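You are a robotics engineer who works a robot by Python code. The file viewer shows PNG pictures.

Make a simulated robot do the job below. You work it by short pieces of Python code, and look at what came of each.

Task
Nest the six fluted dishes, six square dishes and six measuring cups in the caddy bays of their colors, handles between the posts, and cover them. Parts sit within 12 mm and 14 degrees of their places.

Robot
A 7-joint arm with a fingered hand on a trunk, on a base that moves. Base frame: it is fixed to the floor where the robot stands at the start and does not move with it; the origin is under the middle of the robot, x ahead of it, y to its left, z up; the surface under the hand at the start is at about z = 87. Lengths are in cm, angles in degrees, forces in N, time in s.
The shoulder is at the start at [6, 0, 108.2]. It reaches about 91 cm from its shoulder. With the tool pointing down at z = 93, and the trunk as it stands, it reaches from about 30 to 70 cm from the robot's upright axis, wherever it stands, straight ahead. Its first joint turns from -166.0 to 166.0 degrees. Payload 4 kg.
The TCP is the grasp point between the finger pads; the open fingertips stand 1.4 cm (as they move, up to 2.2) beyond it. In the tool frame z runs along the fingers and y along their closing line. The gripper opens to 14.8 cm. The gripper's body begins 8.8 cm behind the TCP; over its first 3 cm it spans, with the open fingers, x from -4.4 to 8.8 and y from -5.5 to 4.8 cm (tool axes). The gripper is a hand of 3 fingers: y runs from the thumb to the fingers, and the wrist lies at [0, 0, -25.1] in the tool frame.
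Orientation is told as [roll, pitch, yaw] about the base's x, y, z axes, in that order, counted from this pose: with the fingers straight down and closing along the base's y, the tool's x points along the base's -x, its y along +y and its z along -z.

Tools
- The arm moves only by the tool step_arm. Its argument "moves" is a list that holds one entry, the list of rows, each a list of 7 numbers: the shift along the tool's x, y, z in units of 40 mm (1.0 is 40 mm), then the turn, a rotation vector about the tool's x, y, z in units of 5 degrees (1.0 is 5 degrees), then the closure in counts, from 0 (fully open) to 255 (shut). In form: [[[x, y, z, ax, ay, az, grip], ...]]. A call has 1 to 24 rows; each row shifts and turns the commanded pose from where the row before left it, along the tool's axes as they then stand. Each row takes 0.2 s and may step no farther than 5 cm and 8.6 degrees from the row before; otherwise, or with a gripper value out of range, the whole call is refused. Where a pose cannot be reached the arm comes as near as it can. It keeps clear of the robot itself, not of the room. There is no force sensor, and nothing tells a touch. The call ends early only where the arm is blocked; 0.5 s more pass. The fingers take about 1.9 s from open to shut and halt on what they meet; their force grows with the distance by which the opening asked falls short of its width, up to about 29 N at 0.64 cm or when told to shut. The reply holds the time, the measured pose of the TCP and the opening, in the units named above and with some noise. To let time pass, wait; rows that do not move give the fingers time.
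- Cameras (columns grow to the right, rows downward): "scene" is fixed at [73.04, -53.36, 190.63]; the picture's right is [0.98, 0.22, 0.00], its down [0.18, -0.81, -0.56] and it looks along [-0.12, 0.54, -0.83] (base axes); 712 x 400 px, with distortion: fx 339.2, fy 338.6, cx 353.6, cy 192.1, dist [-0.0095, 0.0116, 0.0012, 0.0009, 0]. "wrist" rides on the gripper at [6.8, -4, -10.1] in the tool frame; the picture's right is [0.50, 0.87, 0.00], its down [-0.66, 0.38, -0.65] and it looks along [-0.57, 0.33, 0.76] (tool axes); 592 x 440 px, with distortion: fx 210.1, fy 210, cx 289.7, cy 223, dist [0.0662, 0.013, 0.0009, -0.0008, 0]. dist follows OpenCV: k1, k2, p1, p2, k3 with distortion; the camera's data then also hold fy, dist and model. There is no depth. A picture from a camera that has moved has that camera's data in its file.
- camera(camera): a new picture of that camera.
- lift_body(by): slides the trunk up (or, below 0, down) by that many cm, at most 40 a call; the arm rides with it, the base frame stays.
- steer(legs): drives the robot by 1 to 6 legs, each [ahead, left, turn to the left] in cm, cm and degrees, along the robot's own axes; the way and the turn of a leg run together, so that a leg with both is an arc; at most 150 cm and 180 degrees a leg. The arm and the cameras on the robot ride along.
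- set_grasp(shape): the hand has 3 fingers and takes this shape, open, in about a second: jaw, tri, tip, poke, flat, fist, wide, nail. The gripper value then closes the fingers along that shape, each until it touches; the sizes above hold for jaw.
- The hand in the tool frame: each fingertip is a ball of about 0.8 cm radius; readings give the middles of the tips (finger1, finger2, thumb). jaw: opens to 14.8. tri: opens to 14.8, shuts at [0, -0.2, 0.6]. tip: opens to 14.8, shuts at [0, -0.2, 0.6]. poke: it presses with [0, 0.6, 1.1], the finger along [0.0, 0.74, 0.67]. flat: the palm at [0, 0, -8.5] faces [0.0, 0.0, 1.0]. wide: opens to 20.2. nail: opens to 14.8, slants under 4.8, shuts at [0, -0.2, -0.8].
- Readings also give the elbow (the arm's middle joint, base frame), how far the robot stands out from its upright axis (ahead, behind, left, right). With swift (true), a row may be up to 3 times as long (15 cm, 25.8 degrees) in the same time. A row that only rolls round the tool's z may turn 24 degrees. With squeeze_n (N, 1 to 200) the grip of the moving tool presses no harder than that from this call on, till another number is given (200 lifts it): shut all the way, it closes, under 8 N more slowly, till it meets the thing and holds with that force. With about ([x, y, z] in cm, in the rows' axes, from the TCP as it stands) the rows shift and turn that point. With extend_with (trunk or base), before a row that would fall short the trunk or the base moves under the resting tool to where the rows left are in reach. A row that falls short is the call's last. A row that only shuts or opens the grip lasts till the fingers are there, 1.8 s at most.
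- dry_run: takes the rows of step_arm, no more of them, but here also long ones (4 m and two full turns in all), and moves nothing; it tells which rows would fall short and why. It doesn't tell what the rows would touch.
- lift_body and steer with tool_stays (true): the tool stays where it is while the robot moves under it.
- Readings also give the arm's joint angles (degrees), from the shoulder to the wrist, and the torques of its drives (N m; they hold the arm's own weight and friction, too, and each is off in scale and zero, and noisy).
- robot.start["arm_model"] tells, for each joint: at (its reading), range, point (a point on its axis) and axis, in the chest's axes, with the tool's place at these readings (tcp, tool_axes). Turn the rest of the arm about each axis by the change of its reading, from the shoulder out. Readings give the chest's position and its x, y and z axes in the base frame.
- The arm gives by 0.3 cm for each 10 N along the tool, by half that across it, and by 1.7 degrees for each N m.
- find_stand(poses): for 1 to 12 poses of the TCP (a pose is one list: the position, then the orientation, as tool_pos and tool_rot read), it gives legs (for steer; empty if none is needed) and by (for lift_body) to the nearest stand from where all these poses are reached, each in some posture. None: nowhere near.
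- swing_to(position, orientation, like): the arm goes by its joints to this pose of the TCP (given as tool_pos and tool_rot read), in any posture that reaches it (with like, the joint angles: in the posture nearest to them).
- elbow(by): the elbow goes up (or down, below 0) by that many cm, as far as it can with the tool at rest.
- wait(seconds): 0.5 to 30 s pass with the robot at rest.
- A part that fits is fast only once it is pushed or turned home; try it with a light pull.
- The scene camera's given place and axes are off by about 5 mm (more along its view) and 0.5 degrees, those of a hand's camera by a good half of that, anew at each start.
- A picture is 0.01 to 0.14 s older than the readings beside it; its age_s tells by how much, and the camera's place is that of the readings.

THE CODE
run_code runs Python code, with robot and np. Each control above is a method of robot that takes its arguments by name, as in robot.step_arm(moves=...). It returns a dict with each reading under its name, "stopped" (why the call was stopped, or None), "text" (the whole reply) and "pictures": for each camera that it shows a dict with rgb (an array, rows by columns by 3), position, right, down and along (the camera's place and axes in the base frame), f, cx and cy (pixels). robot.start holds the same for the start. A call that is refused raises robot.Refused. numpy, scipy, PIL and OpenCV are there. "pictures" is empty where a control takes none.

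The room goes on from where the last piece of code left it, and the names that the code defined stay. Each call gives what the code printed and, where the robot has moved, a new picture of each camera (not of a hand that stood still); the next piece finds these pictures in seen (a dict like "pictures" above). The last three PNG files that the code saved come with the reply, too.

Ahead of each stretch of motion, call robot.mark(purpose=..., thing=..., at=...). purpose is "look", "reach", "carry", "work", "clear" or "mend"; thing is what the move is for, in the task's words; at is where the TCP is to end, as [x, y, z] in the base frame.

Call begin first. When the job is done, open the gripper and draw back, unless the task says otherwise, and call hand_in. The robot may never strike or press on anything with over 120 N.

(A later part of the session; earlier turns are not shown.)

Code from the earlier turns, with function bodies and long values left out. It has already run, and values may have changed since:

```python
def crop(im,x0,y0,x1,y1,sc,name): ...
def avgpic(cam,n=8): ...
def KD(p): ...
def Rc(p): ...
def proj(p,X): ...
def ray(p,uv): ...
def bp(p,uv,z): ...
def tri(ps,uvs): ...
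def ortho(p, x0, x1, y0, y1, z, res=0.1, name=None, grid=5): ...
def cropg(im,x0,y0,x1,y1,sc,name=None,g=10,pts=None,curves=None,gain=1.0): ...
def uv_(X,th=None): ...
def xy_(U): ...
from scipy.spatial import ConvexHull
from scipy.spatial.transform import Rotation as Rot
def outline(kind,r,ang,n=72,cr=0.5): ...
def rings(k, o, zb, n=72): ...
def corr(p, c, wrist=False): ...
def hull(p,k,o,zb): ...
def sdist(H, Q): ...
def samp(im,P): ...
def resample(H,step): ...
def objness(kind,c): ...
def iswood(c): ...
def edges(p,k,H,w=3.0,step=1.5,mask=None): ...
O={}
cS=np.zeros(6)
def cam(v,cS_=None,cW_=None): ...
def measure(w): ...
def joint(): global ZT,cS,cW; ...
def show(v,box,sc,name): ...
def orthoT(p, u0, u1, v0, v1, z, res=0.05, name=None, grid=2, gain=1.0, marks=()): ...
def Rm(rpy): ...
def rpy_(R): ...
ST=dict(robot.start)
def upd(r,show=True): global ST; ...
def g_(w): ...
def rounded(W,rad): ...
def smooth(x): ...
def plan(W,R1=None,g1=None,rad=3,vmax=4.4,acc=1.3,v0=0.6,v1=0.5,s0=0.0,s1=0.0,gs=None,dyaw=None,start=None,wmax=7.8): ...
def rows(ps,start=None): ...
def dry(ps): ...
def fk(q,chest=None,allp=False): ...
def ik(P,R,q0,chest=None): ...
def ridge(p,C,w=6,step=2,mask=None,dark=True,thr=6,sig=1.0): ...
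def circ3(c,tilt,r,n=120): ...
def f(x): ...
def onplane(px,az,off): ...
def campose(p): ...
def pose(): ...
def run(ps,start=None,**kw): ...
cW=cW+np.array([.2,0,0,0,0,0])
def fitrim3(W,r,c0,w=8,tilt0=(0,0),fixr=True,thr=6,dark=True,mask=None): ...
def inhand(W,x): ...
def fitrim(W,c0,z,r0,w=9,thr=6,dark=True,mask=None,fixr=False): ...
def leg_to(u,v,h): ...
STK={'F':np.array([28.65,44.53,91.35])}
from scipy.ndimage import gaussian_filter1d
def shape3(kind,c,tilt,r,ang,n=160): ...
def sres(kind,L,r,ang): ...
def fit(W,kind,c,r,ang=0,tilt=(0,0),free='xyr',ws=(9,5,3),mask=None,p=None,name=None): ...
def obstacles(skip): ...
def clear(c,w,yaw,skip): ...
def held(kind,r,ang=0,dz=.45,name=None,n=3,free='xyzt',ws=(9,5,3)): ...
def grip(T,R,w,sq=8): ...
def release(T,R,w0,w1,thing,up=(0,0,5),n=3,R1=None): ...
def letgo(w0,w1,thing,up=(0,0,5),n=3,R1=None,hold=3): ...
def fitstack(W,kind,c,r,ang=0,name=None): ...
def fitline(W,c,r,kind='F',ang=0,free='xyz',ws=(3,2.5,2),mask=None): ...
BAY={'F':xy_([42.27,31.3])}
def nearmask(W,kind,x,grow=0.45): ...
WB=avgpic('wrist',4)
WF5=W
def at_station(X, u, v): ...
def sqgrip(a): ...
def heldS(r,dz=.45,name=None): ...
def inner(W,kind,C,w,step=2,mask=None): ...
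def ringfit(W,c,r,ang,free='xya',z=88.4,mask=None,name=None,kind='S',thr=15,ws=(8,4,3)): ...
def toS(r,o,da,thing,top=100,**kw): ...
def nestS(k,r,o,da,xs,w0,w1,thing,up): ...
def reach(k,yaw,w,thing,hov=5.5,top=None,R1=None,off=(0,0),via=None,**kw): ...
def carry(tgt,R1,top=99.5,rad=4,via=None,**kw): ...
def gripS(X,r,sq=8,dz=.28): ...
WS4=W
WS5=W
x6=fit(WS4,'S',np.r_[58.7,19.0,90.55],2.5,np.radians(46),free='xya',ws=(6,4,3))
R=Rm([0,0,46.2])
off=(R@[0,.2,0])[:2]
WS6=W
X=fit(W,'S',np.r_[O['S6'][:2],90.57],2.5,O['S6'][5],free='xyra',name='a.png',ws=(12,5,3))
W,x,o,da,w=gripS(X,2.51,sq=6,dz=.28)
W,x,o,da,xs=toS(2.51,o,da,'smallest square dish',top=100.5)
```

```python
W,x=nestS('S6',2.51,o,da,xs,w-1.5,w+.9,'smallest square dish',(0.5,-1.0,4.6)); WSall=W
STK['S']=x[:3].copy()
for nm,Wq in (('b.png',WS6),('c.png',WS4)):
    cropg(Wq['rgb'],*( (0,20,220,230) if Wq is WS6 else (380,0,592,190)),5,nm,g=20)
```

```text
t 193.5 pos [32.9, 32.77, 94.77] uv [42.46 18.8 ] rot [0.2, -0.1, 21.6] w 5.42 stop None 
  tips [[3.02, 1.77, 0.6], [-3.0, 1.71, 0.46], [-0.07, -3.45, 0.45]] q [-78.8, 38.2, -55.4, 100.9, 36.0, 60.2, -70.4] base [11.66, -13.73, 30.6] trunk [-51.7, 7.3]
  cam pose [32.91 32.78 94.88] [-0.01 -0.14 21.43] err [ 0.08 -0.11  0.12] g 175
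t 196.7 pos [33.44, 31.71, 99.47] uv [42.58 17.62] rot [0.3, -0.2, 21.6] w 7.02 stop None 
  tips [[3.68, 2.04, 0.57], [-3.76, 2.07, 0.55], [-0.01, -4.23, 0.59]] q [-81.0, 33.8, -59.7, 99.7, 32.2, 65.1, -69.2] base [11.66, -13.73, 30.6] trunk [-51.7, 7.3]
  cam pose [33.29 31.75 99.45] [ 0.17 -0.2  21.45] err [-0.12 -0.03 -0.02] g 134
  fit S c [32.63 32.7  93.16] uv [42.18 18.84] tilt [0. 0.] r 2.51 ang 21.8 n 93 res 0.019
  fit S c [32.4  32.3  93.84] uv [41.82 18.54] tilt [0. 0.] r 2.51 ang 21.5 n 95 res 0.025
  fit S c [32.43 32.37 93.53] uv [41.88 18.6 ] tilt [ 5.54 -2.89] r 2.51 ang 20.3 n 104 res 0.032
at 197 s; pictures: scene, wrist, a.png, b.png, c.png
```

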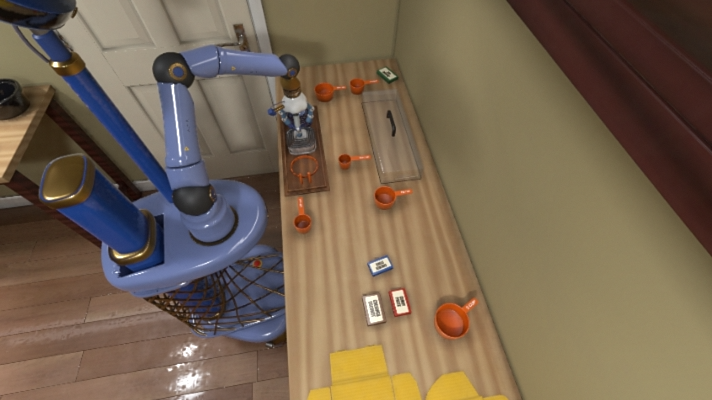

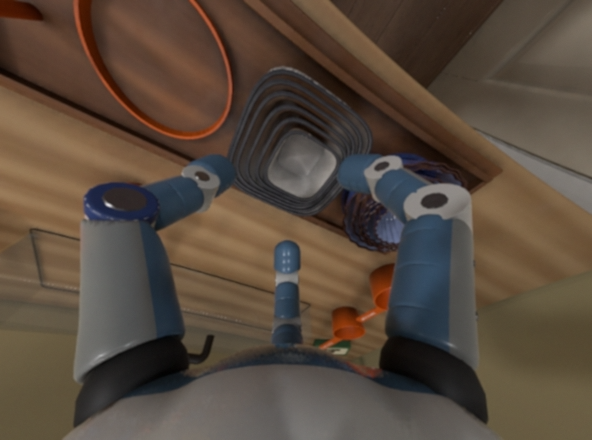

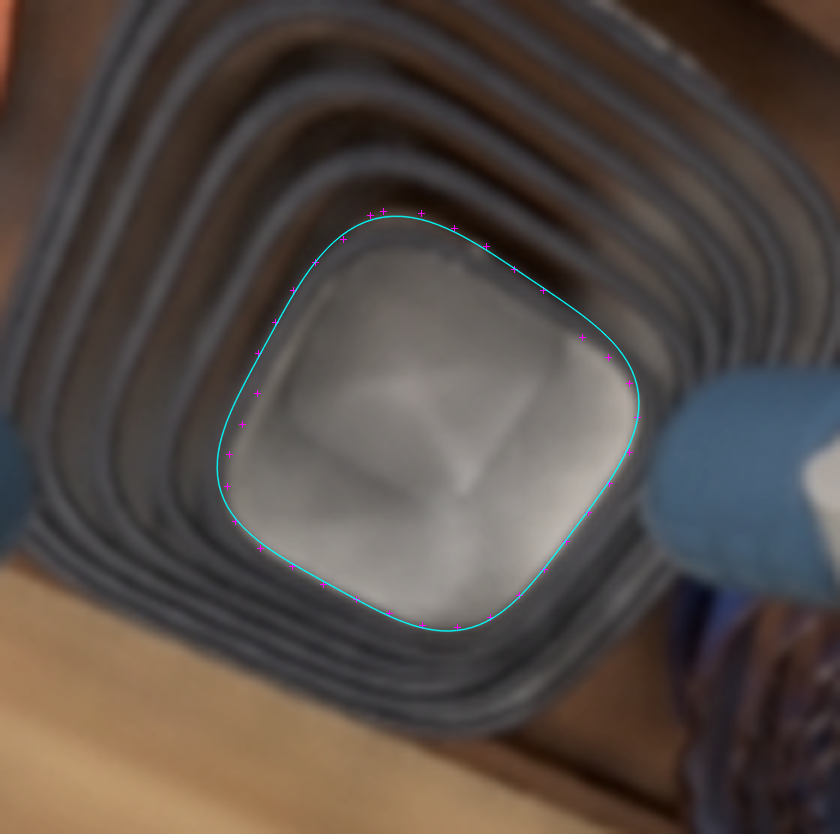

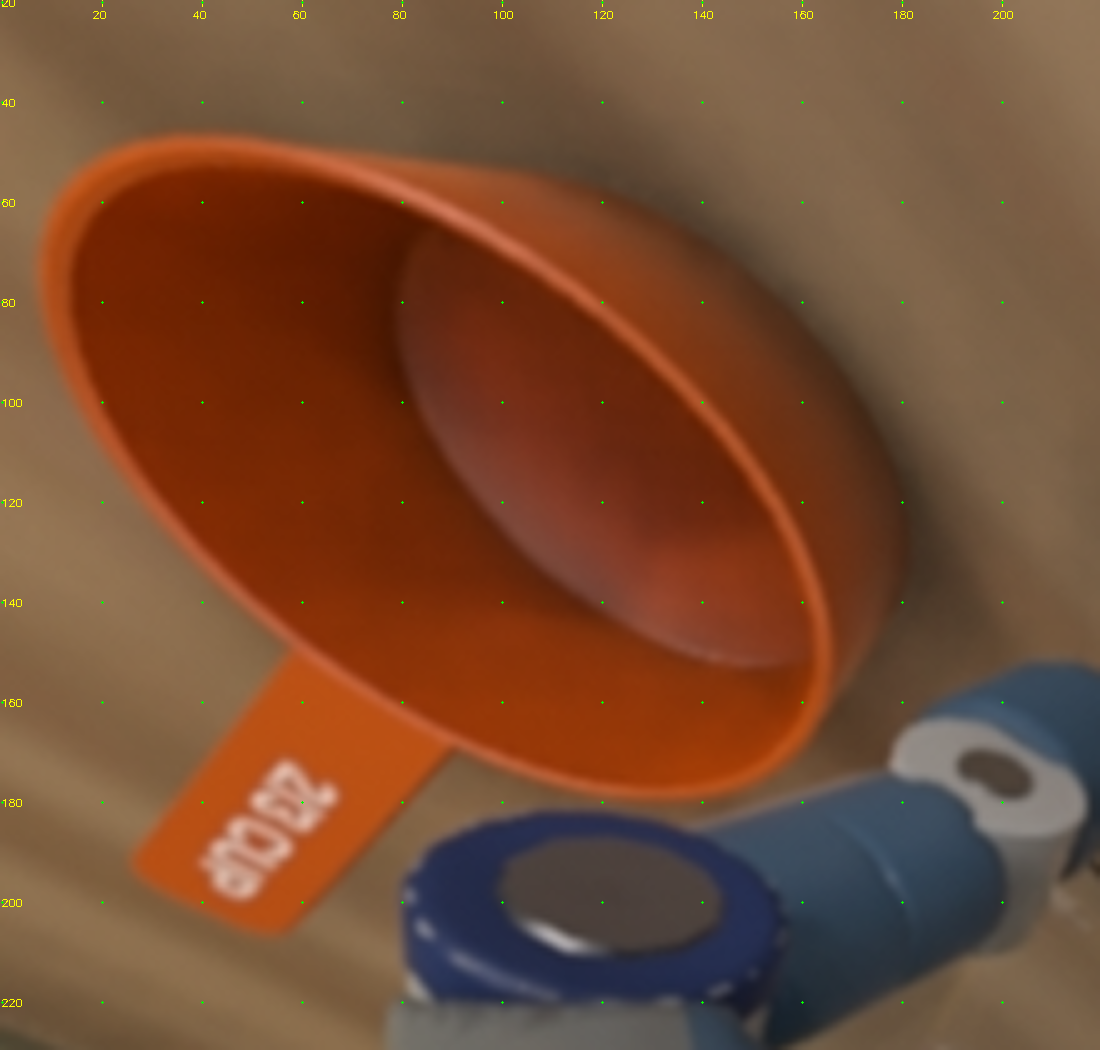

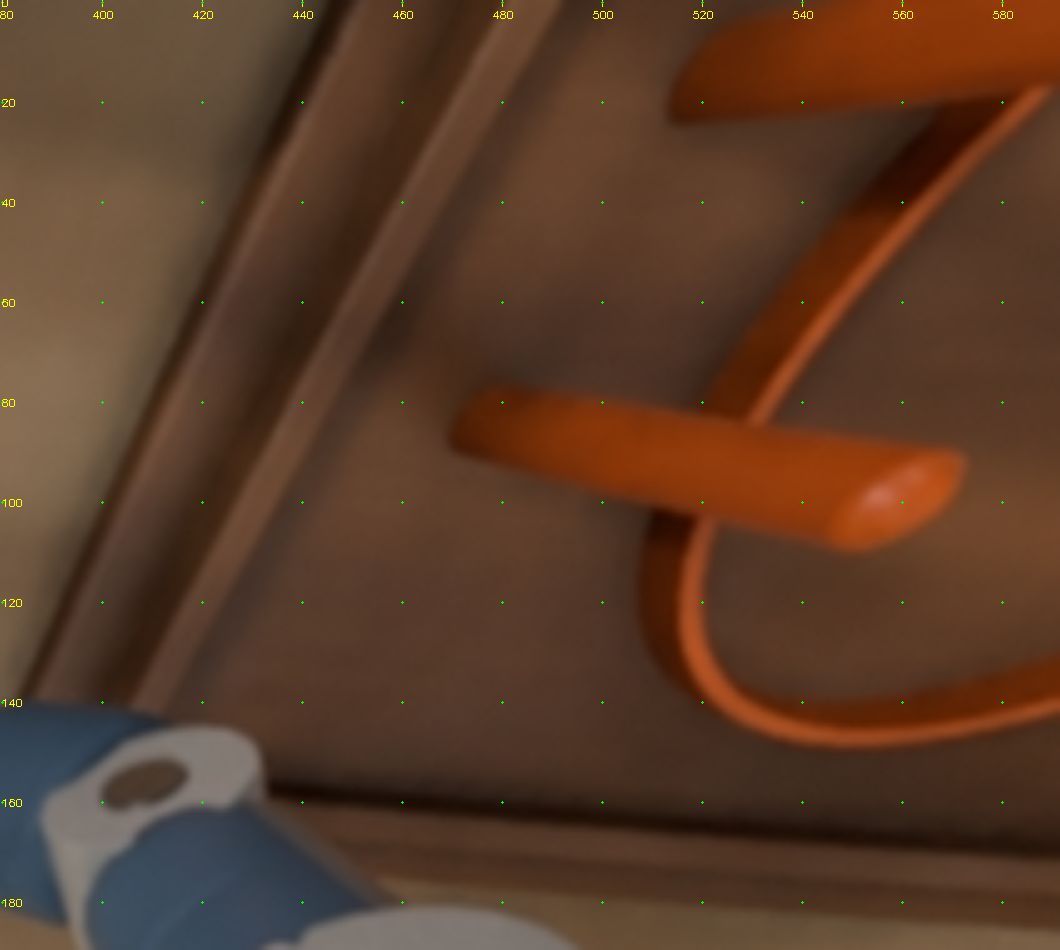

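```python
x=fit(WSall,'S',[32.63,32.7,93.16],2.51,np.radians(21.8),free='xyza',ws=(1.6,1.4),name='a.png')
STK['S']=np.array([32.63,32.65,93.16])
W4c=corr(WS4,cW); W6c=corr(WS6,cW)
Sn=avgpic('scene',10); SnC=corr(Sn,cS)
# far post, top face centre
print('post top',[ (z,uv_(bp(W4c,(559,99.5),z)[0])) for z in (93.2,93.5,93.8)])
print('post width',uv_(bp(W4c,[(546,105),(572,92),(556,91),(560,108)],93.5)))
print('post feet',uv_(bp(W4c,[(469,87),(478,76.5),(513,23)],87.5)))
xr=ringfit(WSall,xy_([42.7,6.3]),5.0,0,free='xyr',kind='C',thr=6,z=88.5)
xr=ringfit(WS4,xy_([42.7,6.3]),5.0,0,free='xy',kind='C',thr=6,z=88.5)
xc=fit(WS6,'C',np.r_[O['C3'][:2],91.1],3.65,free='xyr',ws=(14,6,3))
H=bp(W6c,[(58,150),(90,169.5),(27,190),(57,205),(32,197),(50,206)],91.05); print(H[:,:2]); 
e=(H[2]-H[0]+H[3]-H[1]); e/=np.linalg.norm(e); n=np.array([-e[1],e[0],0]); print(np.degrees(np.arctan2(e[1],e[0])),(H-xc[:3])@n,(H-xc[:3])@e)
orthoT(SnC,31,54,-10,44,93.5,0.04,'b.png',gain=1.4,grid=1)
cropg(WS5['rgb'],0,180,420,380,3.5,'c.png',g=20,gain=1.3)
```

```text
fit S c [32.63 32.72 93.19] uv [42.19 18.85] tilt [0. 0.] r 2.51 ang 21.4 n 94 res 0.012
post top [(93.2, array([44.34, -0.61, 93.2 ])), (93.5, array([44.31, -0.93, 93.5 ])), (93.8, array([44.29, -1.25, 93.8 ]))]
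post width [[44.55 -1.27 93.5 ]
 [44.01 -0.69 93.5 ]
 [44.01 -1.4  93.5 ]
 [44.63 -0.52 93.5 ]]
post feet [[44.54 -1.12 87.5 ]
 [43.95 -0.98 87.5 ]
 [41.53 -1.03 87.5 ]]
  ring [37.46 21.36] uv [42.63  6.52] r 5.01 ang 0.0 n 179 res 0.003
  ring [37.43 21.49] uv [42.64  6.65] r 5.00 ang 0.0 n 97 res 0.001
  fit C c [70.01 13.04 91.1 ] uv [ 70.03 -12.91] tilt [0. 0.] r 3.75 ang 0.0 n 168 res 0.002
[[73.92 13.81]
 [73.18 15.46]
 [78.97 16.05]
 [78.33 17.68]
 [79.29 16.65]
 [78.92 17.65]]
23.606941869351328 [-0.86  0.94 -0.84  0.91 -0.42  0.65] [ 3.89  3.88  9.42  9.49  9.95 10.01]
at 197 s; pictures: a.png, b.png, c.png
```

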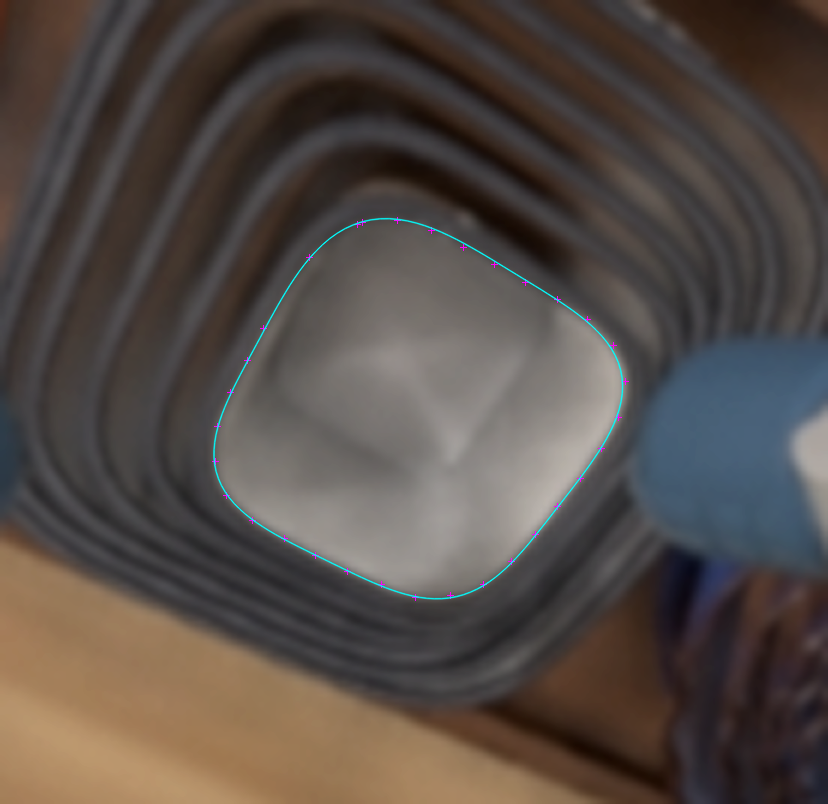

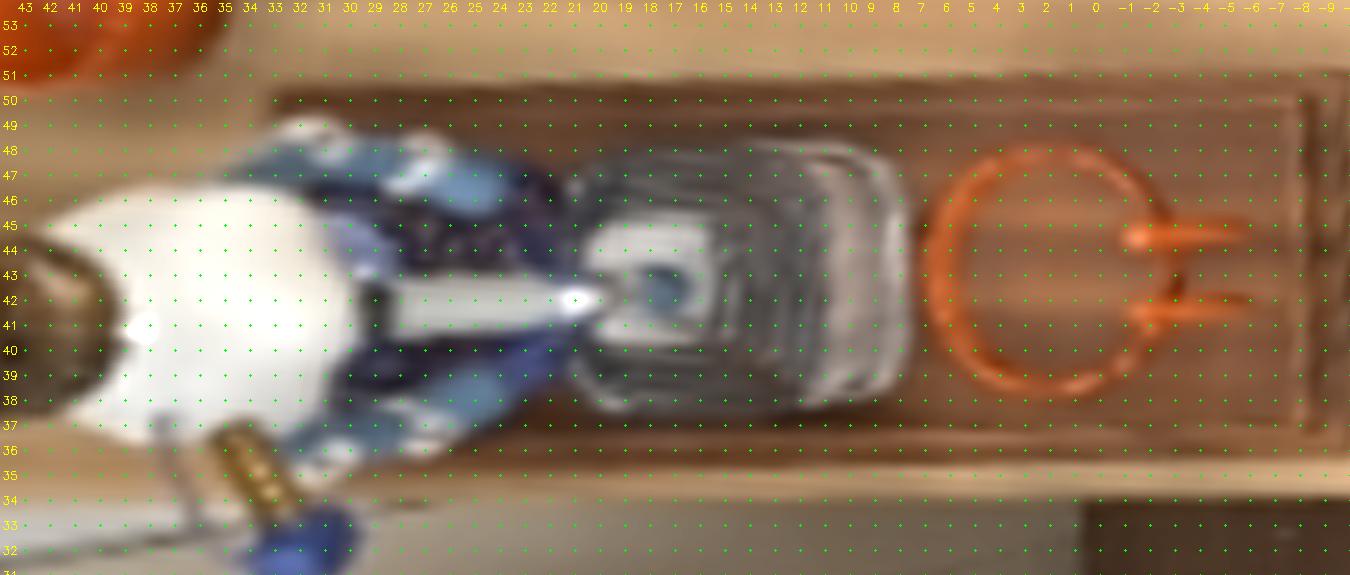

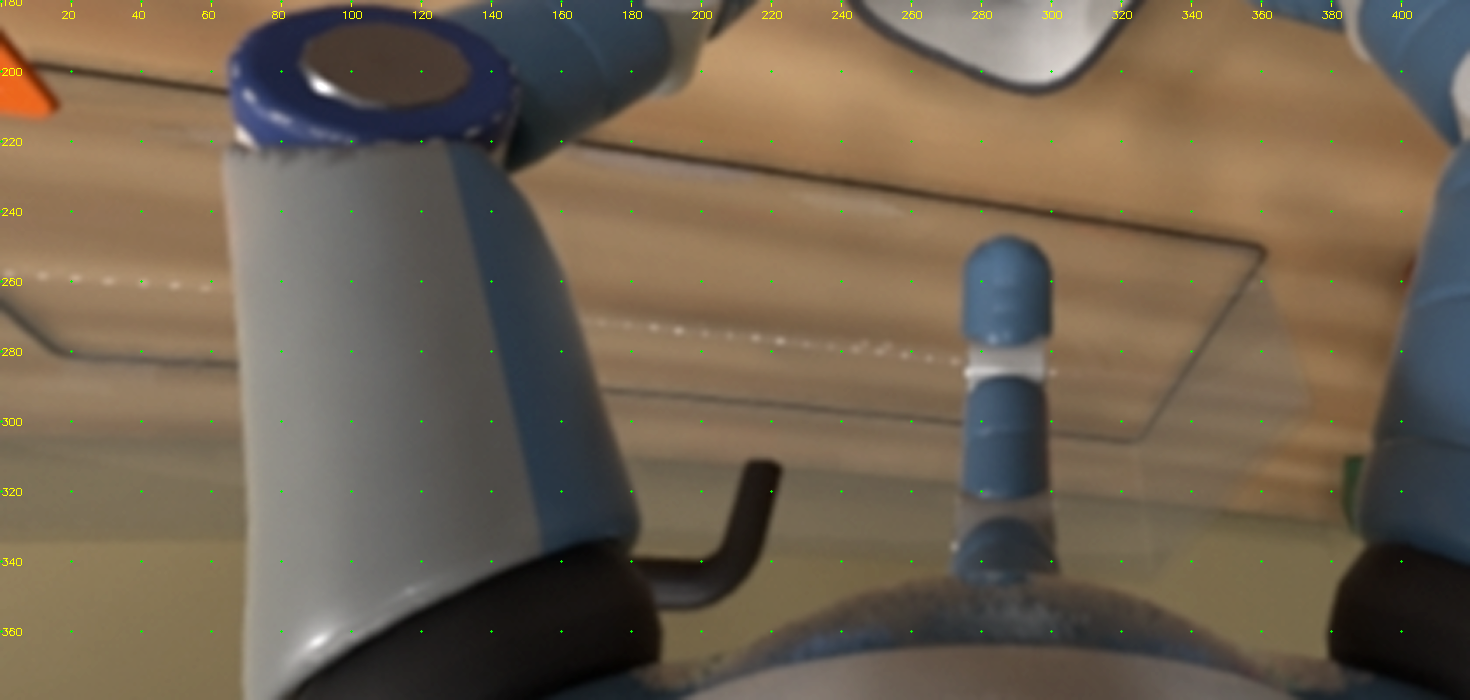

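```python
cropg(Sn['rgb'],200,180,300,360,6,'a.png',g=10)
for z in (82,86,90): print(z,uv_(bp(SnC,[(265,225),(266,235),(264,248),(282,235)],z))[:,:2].ravel())
Wq=corr(WB,cW); print(uv_(Wq['position']))
cropg(WB['rgb'],300,0,592,200,4.5,'b.png',g=20,gain=1.3)
```

```text
82 [ 26.81 -13.92  27.13 -18.01  26.41 -22.94  32.73 -18.84]
86 [ 27.63 -16.21  27.95 -20.15  27.26 -24.9   33.34 -20.95]
90 [ 28.46 -18.51  28.77 -22.29  28.1  -26.86  33.95 -23.06]
[ 36.11 -36.9  108.65]
at 197 s; pictures: a.png, b.png
```

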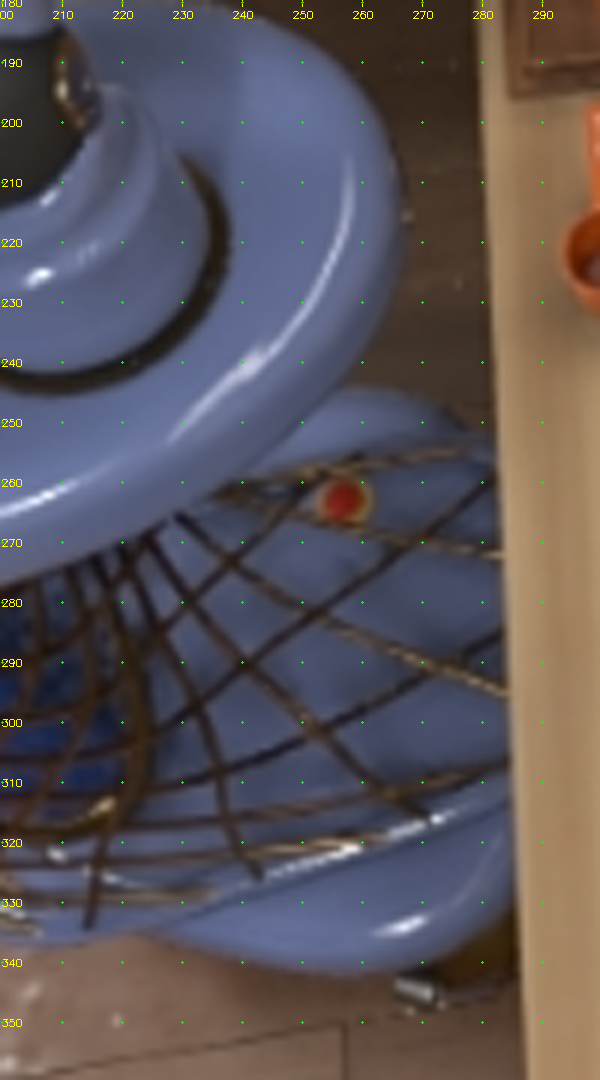

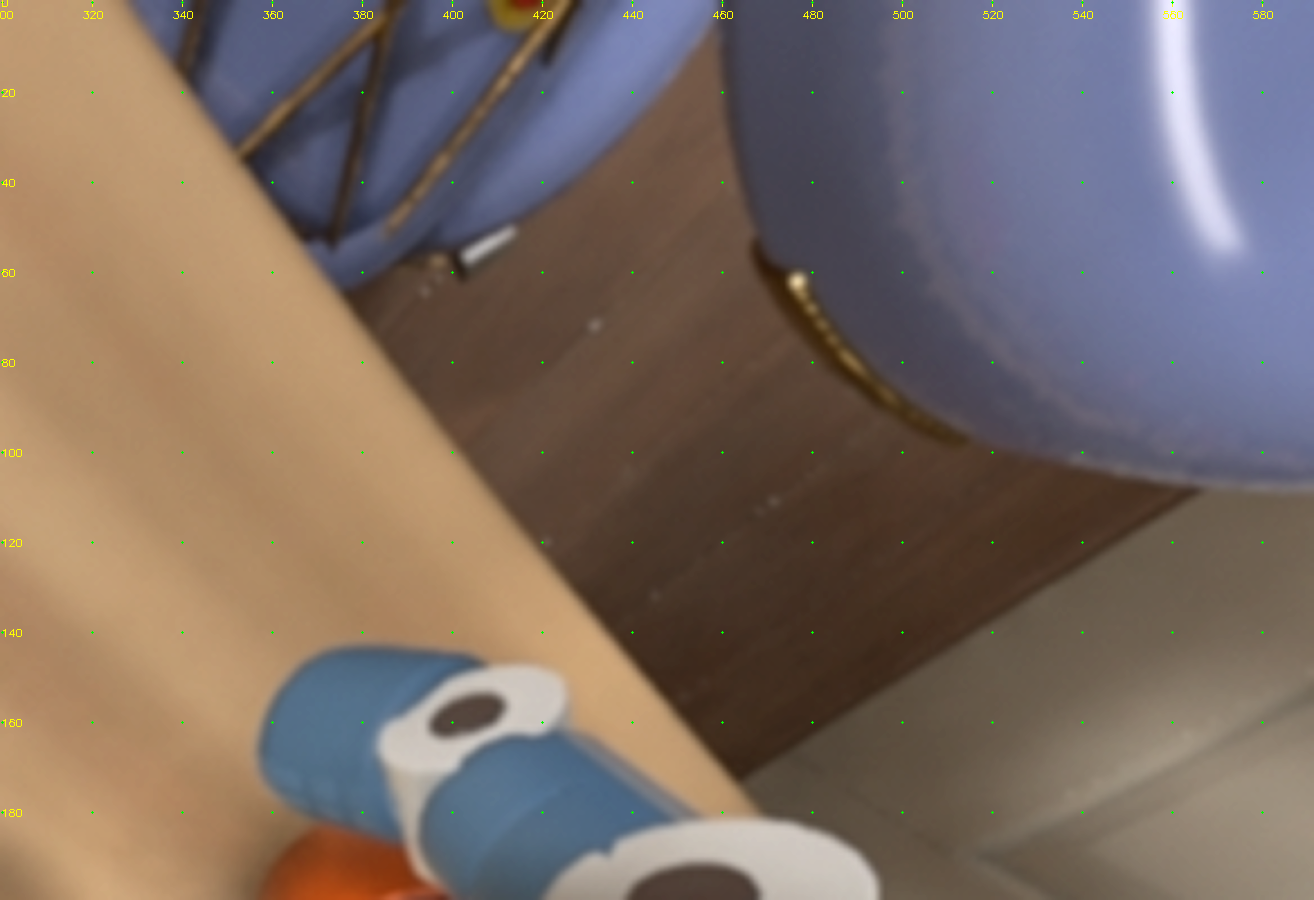

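```python
BAY['C']=xy_([42.64,6.55])
robot.mark(purpose='reach',thing='largest measuring cup',at=[95.2,-24.6,91.0])
lg=leg_to(7.8,-57,ST['robot x, y, heading'][2])
r=upd(robot.steer(legs=[lg])); print(uv_(r['robot x, y, heading'][:2]))
def lean(a,az=21): 
    return Rot.from_rotvec(-np.radians(a)*np.array([-np.sin(np.radians(az)),np.cos(np.radians(az)),0])).as_matrix()
xc=fit(WF5,'C',np.r_[O['C1'][:2],91.2],4.6,free='xy',ws=(14,6,3))
O['C1'][:2]=[95.2,-24.55]
P,R=pose()
for a in (0,2,3,4,5,6):
    R1=lean(a)@Rm([0,0,45]); t=np.r_[O['C1'][:2],96.5]
    ps=plan([t+[-3,2,2.5],t],R1,rad=5)+[(t-[0,0,5.7],R1,0)]
    print(a,dry(ps).split('\n')[0][:110], ik(t,R1,[0,70,-40,30,40,85,-120])[0])
```

```text
t 199.7 pos [49.61, -5.11, 99.36] uv [ 44.48 -22.55] rot [0.3, -0.2, 21.5] w 7.02 stop None 
  tips [[3.68, 2.04, 0.57], [-3.76, 2.07, 0.55], [-0.01, -4.23, 0.59]] q [-81.0, 33.9, -59.6, 99.6, 32.2, 65.1, -69.1] base [28.06, -50.32, 31.0] trunk [-51.8, 7.2]
[  8.16 -57.03]
  fit C c [ 95.2  -24.32  91.2 ] uv [ 80.16 -56.82] tilt [0. 0.] r 4.60 ang 0.0 n 77 res 0.015
0 would fall short: row 13, 14, 15, 16 (row 13: the arm is stretched; short by 0.4 cm and 0.0 degrees; the last  [   6.36   73.99  -41.8    12.65   40.18   95.95 -118.95]
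2 would fall short: row 15 (row 15: the arm is stretched; short by 1.0 cm and 0.0 degrees; another posture of th [   6.44   73.79  -40.74   12.69   39.28   94.29 -118.86]
3 every row is in reach [   6.23   73.48  -40.63   13.37   39.16   93.21 -119.07]
4 every row is in reach [   2.3    68.92  -41.15   25.3    38.5    87.46 -122.79]
5 every row is in reach [   0.44   66.75  -41.4    30.87   38.33   84.23 -124.48]
6 every row is in reach [  -0.97   65.08  -41.59   35.12   38.28   81.51 -125.77]
at 200 s; pictures: scene, wrist
```

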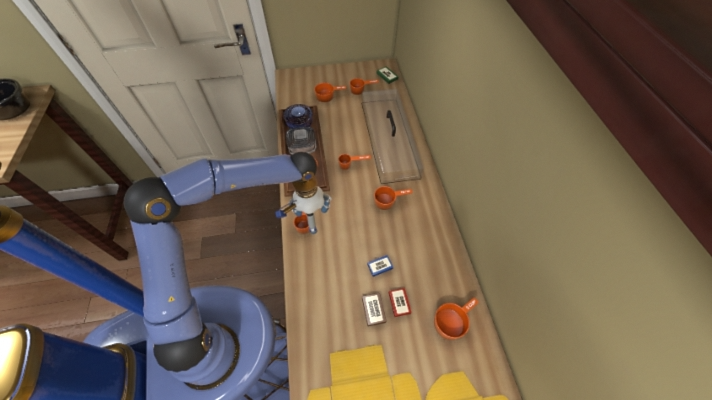

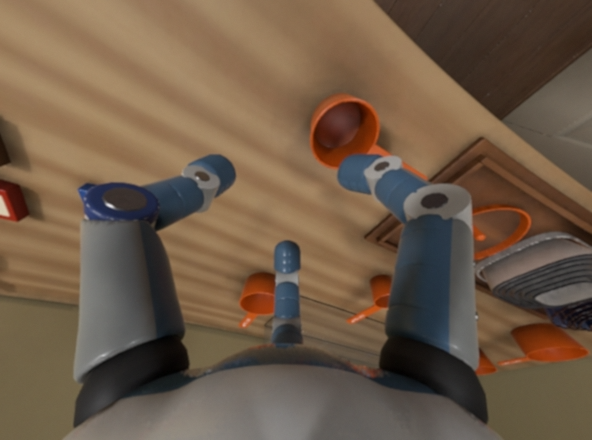

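```python
WC=avgpic('wrist',4)
def handle(W,x,az0,ts=None,name=None,zoff=0,span=2.6):
    """azimuth of the handle's middle line about the cup's centre, from its top edge that is farther from the camera"""
    p=corr(W,cW); Rt=Rot.from_rotvec(np.radians([x[3],x[4],0])).as_matrix(); im=W.get('rgbf',W['rgb']).astype(np.float32)
    ts=np.arange(x[5]+.9,9.2,.25) if ts is None else ts; az=np.radians(az0); s=np.arange(-span,span,.02)
    for it in range(2):
        e=Rt@[np.cos(az),np.sin(az),0]; n=Rt@[-np.sin(az),np.cos(az),0]; out=[]; pp=[]
        side=np.sign((p['position']-x[:3])@n)
        for t in ts:
            Q=proj(p,x[:3]+[0,0,zoff]+e*t+n*s[:,None])
            if Q.min()<1 or Q[:,0].max()>590 or Q[:,1].max()>438: continue
            c=samp(im,Q); f=gaussian_filter1d((c[:,0]*0.62-c[:,1]*.5-c[:,2]*.6),2)
            txt=(c[:,0]>175)&(c[:,2]>85)&(c[:,0]-c[:,1]>15)&(c[:,0]>c[:,2]*1.05)&(np.abs(s)<.65)
            f=np.where(txt,np.percentile(f,90),f); hi=np.percentile(f,85); lo=np.percentile(f,15)
            if hi-lo<18: continue
            m=f>(hi+lo)/2; j=np.flatnonzero(m); a,b=s[j[0]],s[j[-1]]
            if 1.55<b-a<2.35: out.append((t,a,b)); pp+=[Q[j[0]],Q[j[-1]]]
        out=np.array(out)
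        if len(out)<2: print('  handle not seen'); return np.degrees(az)
        mid=out[:,1]+.9 if side>0 else out[:,2]-.9
        d=np.median(mid/out[:,0]); d2=np.median((out[:,1]+out[:,2])/2/out[:,0]); az+=d
    print('  handle az %.1f (mid %.1f) width %.2f n %d spread %.2f'%(np.degrees(az),np.degrees(az-d+d2),np.median(out[:,2]-out[:,1]),len(out),np.std(mid-d*out[:,0])))
    if name:
        e=Rt@[np.cos(az),np.sin(az),0]; n=Rt@[-np.sin(az),np.cos(az),0]
        Hh=proj(p,[x[:3]+e*t+n*q for t,q in[(x[5],-.9),(10,-.9),(10,.9),(x[5],.9)]]); C=proj(p,shape3('C',x[:3],x[3:5],x[5],0)); A=np.r_[Hh,C]
        lo,hi=A.min(0)-30,A.max(0)+30
        cropg(W['rgb'],*lo,*hi,max(2,min(7,int(1000/max(hi-lo)))),name,g=0,pts=pp[::3],curves=[Hh,np.r_[C,C[:1]]],gain=1.15)
    return np.degrees(az)
xc=fit(WS6,'C',np.r_[70.01,13.04,91.1],3.75,free='xyr'); handle(WS6,xc,23)
O['C1'][:2]=[95.2,-24.45]
R1=lean(4.5)@Rm([0,0,45])
W=reach('C1',45,10.9,'largest measuring cup',top=99.2,R1=R1,hov=5.3); WC1=W
X=fit(W,'C',np.r_[O['C1'][:2],91.2],4.6,free='xyr',ws=(14,6,3)); az=handle(W,X,48,name='a.png')
```

```text
fit C c [70.01 13.04 91.1 ] uv [ 70.03 -12.91] tilt [0. 0.] r 3.75 ang 0.0 n 169 res 0.008
  handle az 23.8 (mid 24.1) width 1.86 n 11 spread 0.02
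t 203.1 pos [95.47, -24.28, 96.44] uv [ 80.43 -56.88] rot [-1.5, -4.0, 45.1] w 10.51 stop None 
  tips [[5.32, 3.1, 0.59], [-5.42, 3.14, 0.63], [-0.01, -6.32, 0.61]] q [3.2, 69.5, -40.2, 23.4, 38.0, 88.0, -122.3] base [28.05, -50.29, 31.0] trunk [-51.8, 7.2]
  cam pose [ 95.43 -24.29  96.37] [-1.68 -3.93 45.14] err [ 0.23  0.16 -0.14] g 67
  fit C c [ 95.35 -24.16  91.2 ] uv [ 80.36 -56.73] tilt [0. 0.] r 4.61 ang 0.0 n 82 res 0.015
  handle az 48.5 (mid 47.9) width 1.96 n 15 spread 0.02
at 203 s; pictures: scene, wrist, a.png
```

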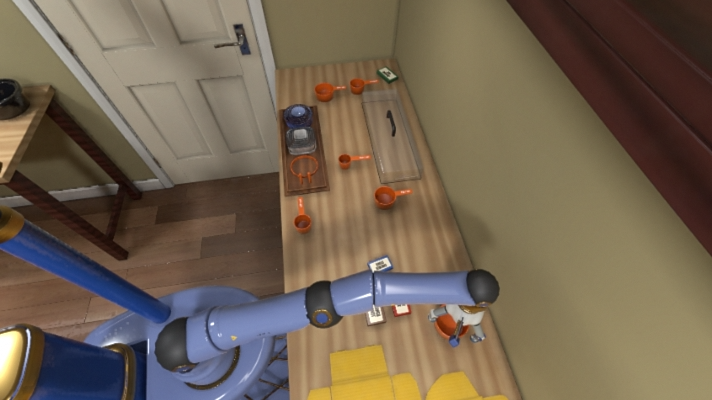

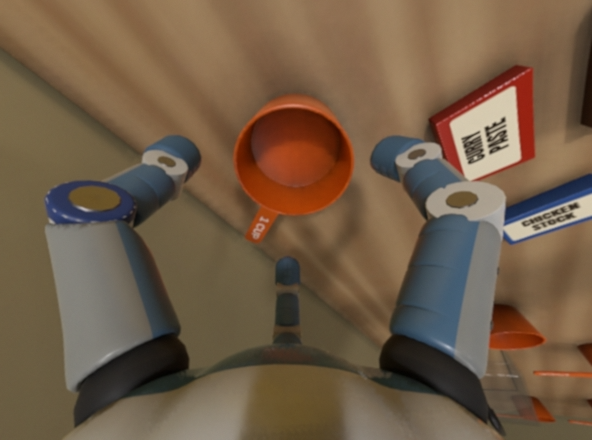

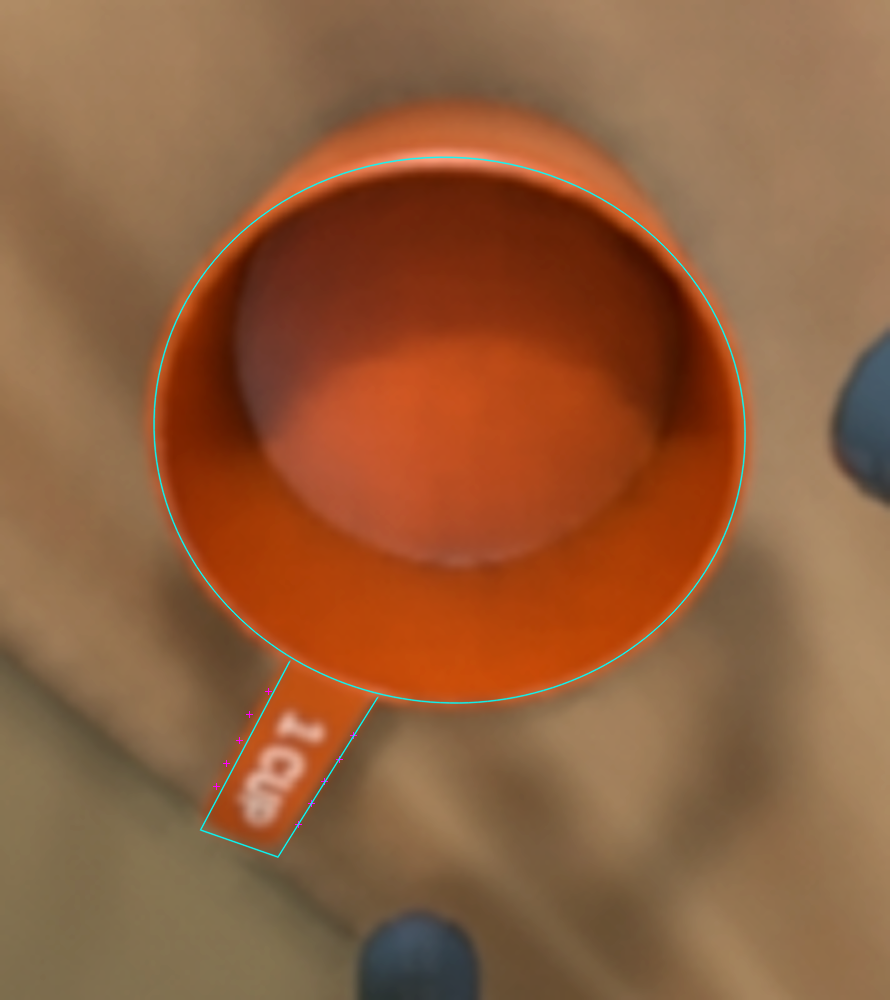

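```python
def handle(W,x,az0,ts=None,name=None,zoff=0,span=2.6,th=.22):
    p=corr(W,cW); Rt=Rot.from_rotvec(np.radians([x[3],x[4],0])).as_matrix(); im=W.get('rgbf',W['rgb']).astype(np.float32)
    ts=np.arange(x[5]+.9,9.2,.2) if ts is None else ts; az=np.radians(az0); s=np.arange(-span,span,.02)
    for it in range(2):
        e=Rt@[np.cos(az),np.sin(az),0]; n=Rt@[-np.sin(az),np.cos(az),0]; out=[]; pp=[]
        lat=(p['position']-x[:3])@n; ht=p['position'][2]-x[2]; cor=np.sign(lat)*max(abs(lat)-.9,0)/ht*th/2
        for t in ts:
            Q=proj(p,x[:3]+[0,0,zoff]+e*t+n*s[:,None])
            if Q.min()<1 or Q[:,0].max()>590 or Q[:,1].max()>438: continue
            c=samp(im,Q); f=gaussian_filter1d((c[:,0]*0.62-c[:,1]*.5-c[:,2]*.6),2)
            txt=(c[:,0]>150)&(c[:,2]>60)&(c[:,0]-c[:,1]>10)&(c[:,0]>c[:,2]*1.05)&(np.abs(s)<.65)
            f=np.where(txt,np.percentile(f,90),f); hi=np.percentile(f,85); lo=np.percentile(f,15)
            if hi-lo<18: continue
            m=f>(hi+lo)/2; j=np.flatnonzero(m); a,b=s[j[0]],s[j[-1]]
            if 1.6<b-a<2.25: out.append((t,a,b)); pp+=[Q[j[0]],Q[j[-1]]]
        out=np.array(out)
        if len(out)<2: print('  handle not seen'); return np.degrees(az)
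        mid=(out[:,1]+out[:,2])/2-cor; d=np.median(mid/out[:,0]); az+=d
    print('  handle az %.1f width %.2f n %d spread %.2f cor %.2f'%(np.degrees(az),np.median(out[:,2]-out[:,1]),len(out),np.std(mid-d*out[:,0]),cor))
    if name:
        e=Rt@[np.cos(az),np.sin(az),0]; n=Rt@[-np.sin(az),np.cos(az),0]
        Hh=proj(p,[x[:3]+e*t+n*q for t,q in[(x[5],-.9),(10,-.9),(10,.9),(x[5],.9)]]); C=proj(p,shape3('C',x[:3],x[3:5],x[5],0)); A=np.r_[Hh,C]
        lo,hi=A.min(0)-30,A.max(0)+30
        cropg(W['rgb'],*lo,*hi,max(2,min(7,int(1000/max(hi-lo)))),name,g=0,pts=pp[::3],curves=[Hh,np.r_[C,C[:1]]],gain=1.15)
    return np.degrees(az)
def ridge(p,C,w=6,step=2,mask=None,dark=True,thr=6,sig=1.0):
    H=C[ConvexHull(C).vertices]; P,N=resample(H,step); s=np.arange(-w-4,w+4.01,0.25)
    im=p.get('rgbf',p['rgb']).astype(np.float32); cc=samp(im,P[:,None]+N[:,None]*s[None,:,None]); out=[]
    c=cc.mean(-1) if dark or thr!=3 else cc[...,0]*.75+cc[...,1]*.25
    for i in range(len(P)):
        if not(3<P[i,0]<im.shape[1]-4 and 3<P[i,1]<im.shape[0]-4): continue
        if mask is not None and mask[int(P[i,1]),int(P[i,0])]: continue
        f=gaussian_filter1d(c[i],sig*4)*(1 if dark else -1); k=12
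        g=np.minimum(f[:-2*k],f[2*k:])-f[k:-k]; ss=s[k:-k]; g2=(f[:-2*k]+f[2*k:])/2-f[k:-k]
        j=np.argmax(np.where(np.abs(ss)<=w,g2,-1e9))
        if not dark and thr==3 and not cc[i,j+k,0]>1.45*cc[i,j+k,1]: continue
        if g[j]>thr: out.append(P[i]+N[i]*ss[j])
    return np.array(out).reshape(-1,2)
X=fit(W,'C',X[:3],4.6,free='xyr',ws=(6,4,3)); az=handle(W,X,48)
R1=lean(4.5)@Rm([0,0,az-3]); T=np.r_[X[:2],90.7]
grip(T,R1,8.3,sq=6)
def heldC(r,az,dz=.4,name=None):
    W=avgpic('wrist',4); P,R=campose(W)
    x=fit(W,'C',P+[0,0,dz],r,free='xyz',ws=(10,5)); x=fit(W,'C',x[:3],r,free='xyzt',ws=(4,3))
    o,t=inhand(W,x[:5]); az=handle(W,x,az,name=name)
    print('  in hand',o,t,'handle-yaw %.1f'%(az-rpy_(R)[2]),'tips r',[round(float(np.hypot(*q[:2])),2) for q in ST['fingertips']])
    return W,x,o,az
W,x,o,az=heldC(X[5],az,dz=.5,name='a.png')
```

```text
fit C c [ 95.35 -24.17  91.2 ] uv [ 80.36 -56.74] tilt [0. 0.] r 4.60 ang 0.0 n 147 res 0.016
  handle az 48.1 width 1.94 n 19 spread 0.01 cor -0.02
t 205.6 pos [95.32, -24.12, 90.63] uv [ 80.35 -56.68] rot [-1.9, -4.4, 45.2] w 8.82 stop None 
  tips [[4.49, 2.57, 0.56], [-4.49, 2.5, 0.58], [-0.03, -5.34, 0.64]] q [-1.6, 70.0, -42.9, 36.5, 41.5, 77.7, -127.0] base [28.05, -50.29, 31.0] trunk [-51.8, 7.2]
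  cam pose [ 95.37 -24.11  90.61] [-1.95 -4.46 45.18] err [ 0.01  0.06 -0.09] g 112
  fit C c [ 95.38 -24.14  91.16] uv [ 80.4  -56.71] tilt [0. 0.] r 4.60 ang 0.0 n 122 res 0.010
  fit C c [ 95.38 -24.12  91.1 ] uv [ 80.4 -56.7] tilt [0.02 0.89] r 4.60 ang 0.0 n 123 res 0.007
  handle az 48.2 width 1.90 n 19 spread 0.02 cor -0.02
  in hand [-0.04 -0.03 -0.49] [-5.07 -2.58] handle-yaw 3.1 tips r [5.17, 5.14, 5.34]
at 206 s; pictures: scene, wrist, a.png
```

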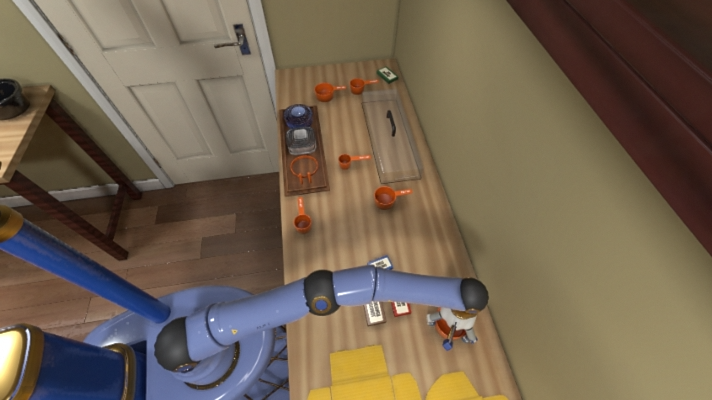

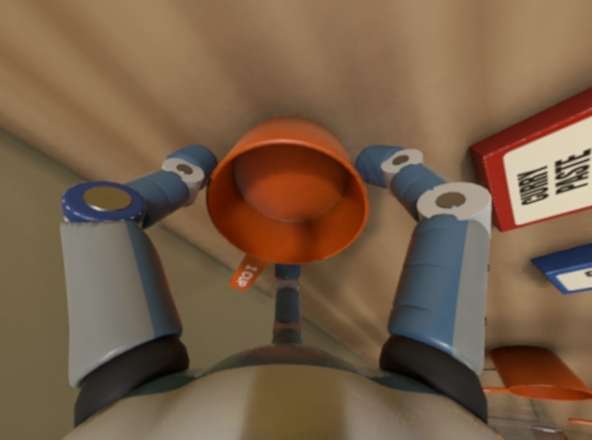

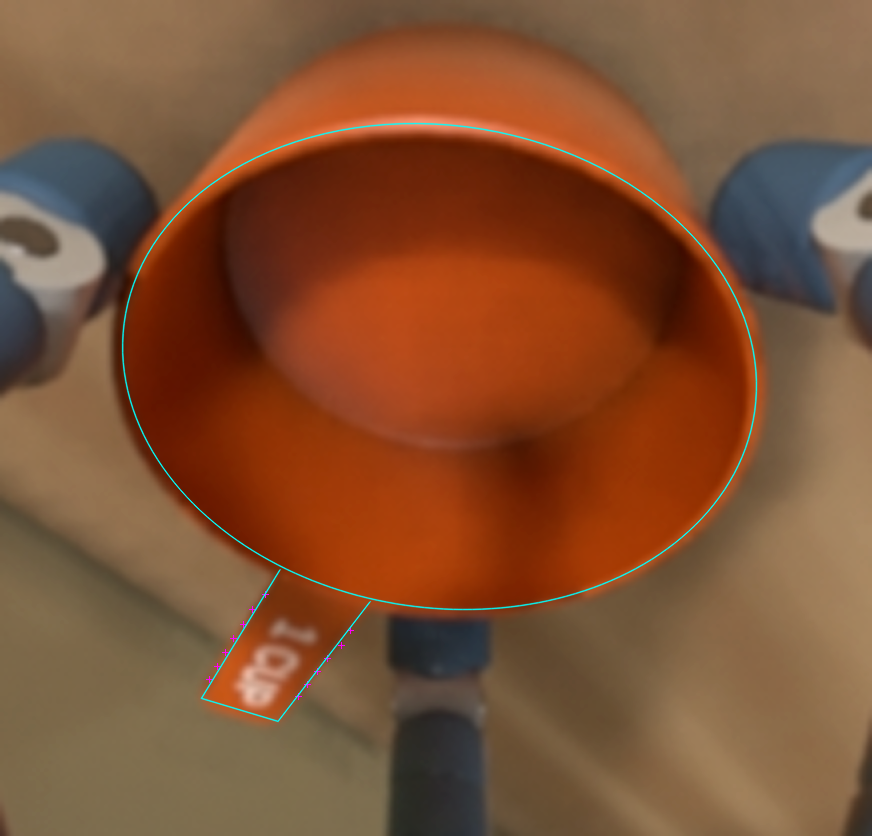

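```python
HAZ=-68.0
Rz=lambda a:Rot.from_euler('z',a,degrees=True).as_matrix()
c=BAY['C']; robot.mark(purpose='carry',thing='largest measuring cup',at=[float(c[0]),float(c[1]),91.4])
P,R=pose(); R1=Rz(HAZ-az)@R; tg=at_station(np.r_[c,100.5],7.6,16.5)
ps=plan([[P[0]-3.5,P[1]-1.5,100.0],tg],R1,rad=4,v0=.35,acc=1.1,s0=3,dyaw=HAZ-az)
t=dry(ps); print(len(ps),t); assert t.startswith('every')
run(ps)
W,x,o,az=heldC(4.6,HAZ,dz=.5,name='a.png')
```

```text
20 every row is in reach
fingertips at the last pose, as now bent (base frame): [[65.3, -42.2, 99.7], [68.1, -50.6, 100.4], [59.3, -49.0, 100.3]]
t 210.3 pos [64.25, -47.16, 100.84] uv [ 43.08 -67.05] rot [-2.2, -4.4, -71.0] w 8.79 stop None 
  tips [[4.45, 2.46, 0.6], [-4.49, 2.5, 0.58], [-0.03, -5.34, 0.64]] q [-53.0, 37.0, -100.9, 126.5, 35.1, 65.1, -54.3] base [28.05, -50.29, 31.0] trunk [-51.8, 7.2]
  cam pose [ 64.33 -46.98 100.71] [ -2.31  -4.39 -71.18] err [-0.    0.04  0.21] g 112
  fit C c [ 64.25 -47.12 101.23] uv [ 43.1  -67.02] tilt [0. 0.] r 4.60 ang 0.0 n 86 res 0.012
  fit C c [ 64.27 -47.14 101.19] uv [ 43.1  -67.04] tilt [-1.35  0.55] r 4.60 ang 0.0 n 86 res 0.010
  handle az -68.4 width 1.88 n 18 spread 0.01 cor -0.03
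  in hand [-0.17 -0.13 -0.46] [-3.29 -1.36] handle-yaw 2.8 tips r [5.08, 5.14, 5.34]
at 210 s; pictures: scene, wrist, a.png
```

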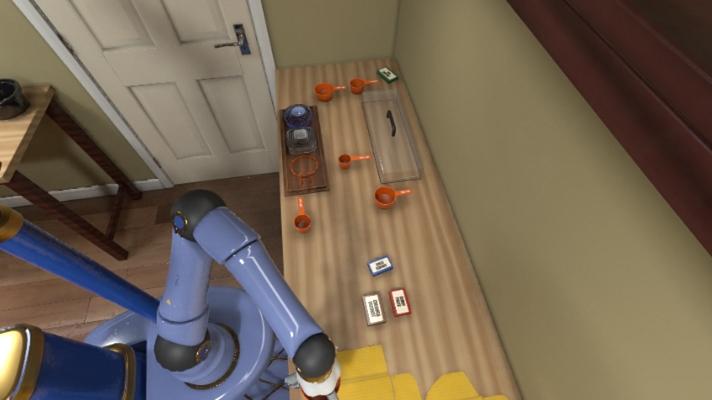

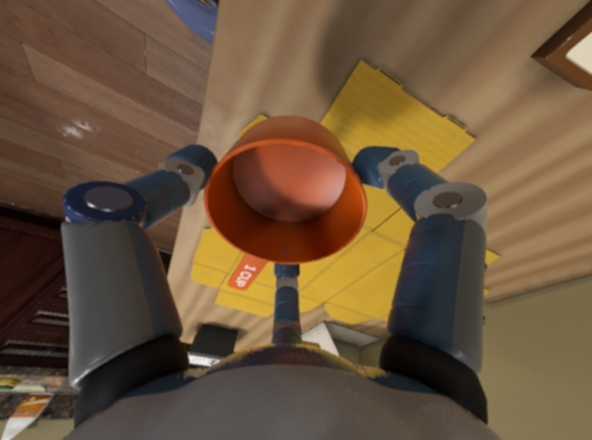

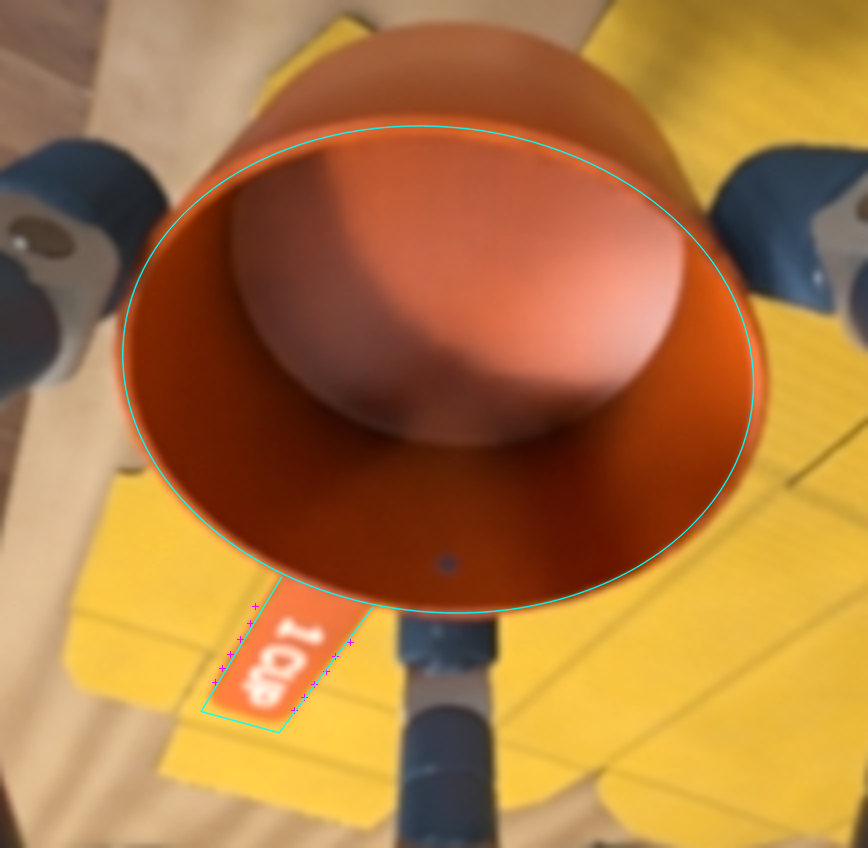

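```python
h=ST['robot x, y, heading'][2]
l1=leg_to(6.6,-44,h); l2=[a-b for a,b in zip(leg_to(7.6,16.5,h),l1)]
r=upd(robot.steer(legs=[l1,l2])); print(uv_(r['robot x, y, heading'][:2]))
W,x,o,az=heldC(4.6,HAZ,dz=.5,name='a.png'); WC1b=W
cropg(W['rgb'],130,20,450,330,3.5,'b.png',g=20)
orthoT(corr(W,cW),32,54,-9,16,93.5,0.025,'c.png',grid=1)
```

```text
t 215.2 pos [38.11, 21.32, 100.91] uv [43.22  6.25] rot [-2.3, -4.4, -71.2] w 8.8 stop None 
  tips [[4.45, 2.46, 0.6], [-4.49, 2.5, 0.58], [-0.03, -5.34, 0.64]] q [-53.1, 37.0, -101.0, 126.4, 35.0, 65.2, -54.3] base [1.71, 18.42, 30.8] trunk [-51.8, 7.2]
[ 8.2  16.58]
  fit C c [ 38.    21.33 101.32] uv [43.12  6.29] tilt [0. 0.] r 4.60 ang 0.0 n 119 res 0.013
  fit C c [ 38.02  21.32 101.27] uv [43.14  6.27] tilt [-1.01  0.38] r 4.60 ang 0.0 n 121 res 0.011
  handle not seen
  in hand [-0.12 -0.14 -0.51] [-3.57 -1.53] handle-yaw 3.0 tips r [5.08, 5.14, 5.34]
at 215 s; pictures: scene, wrist, b.png, c.png
```

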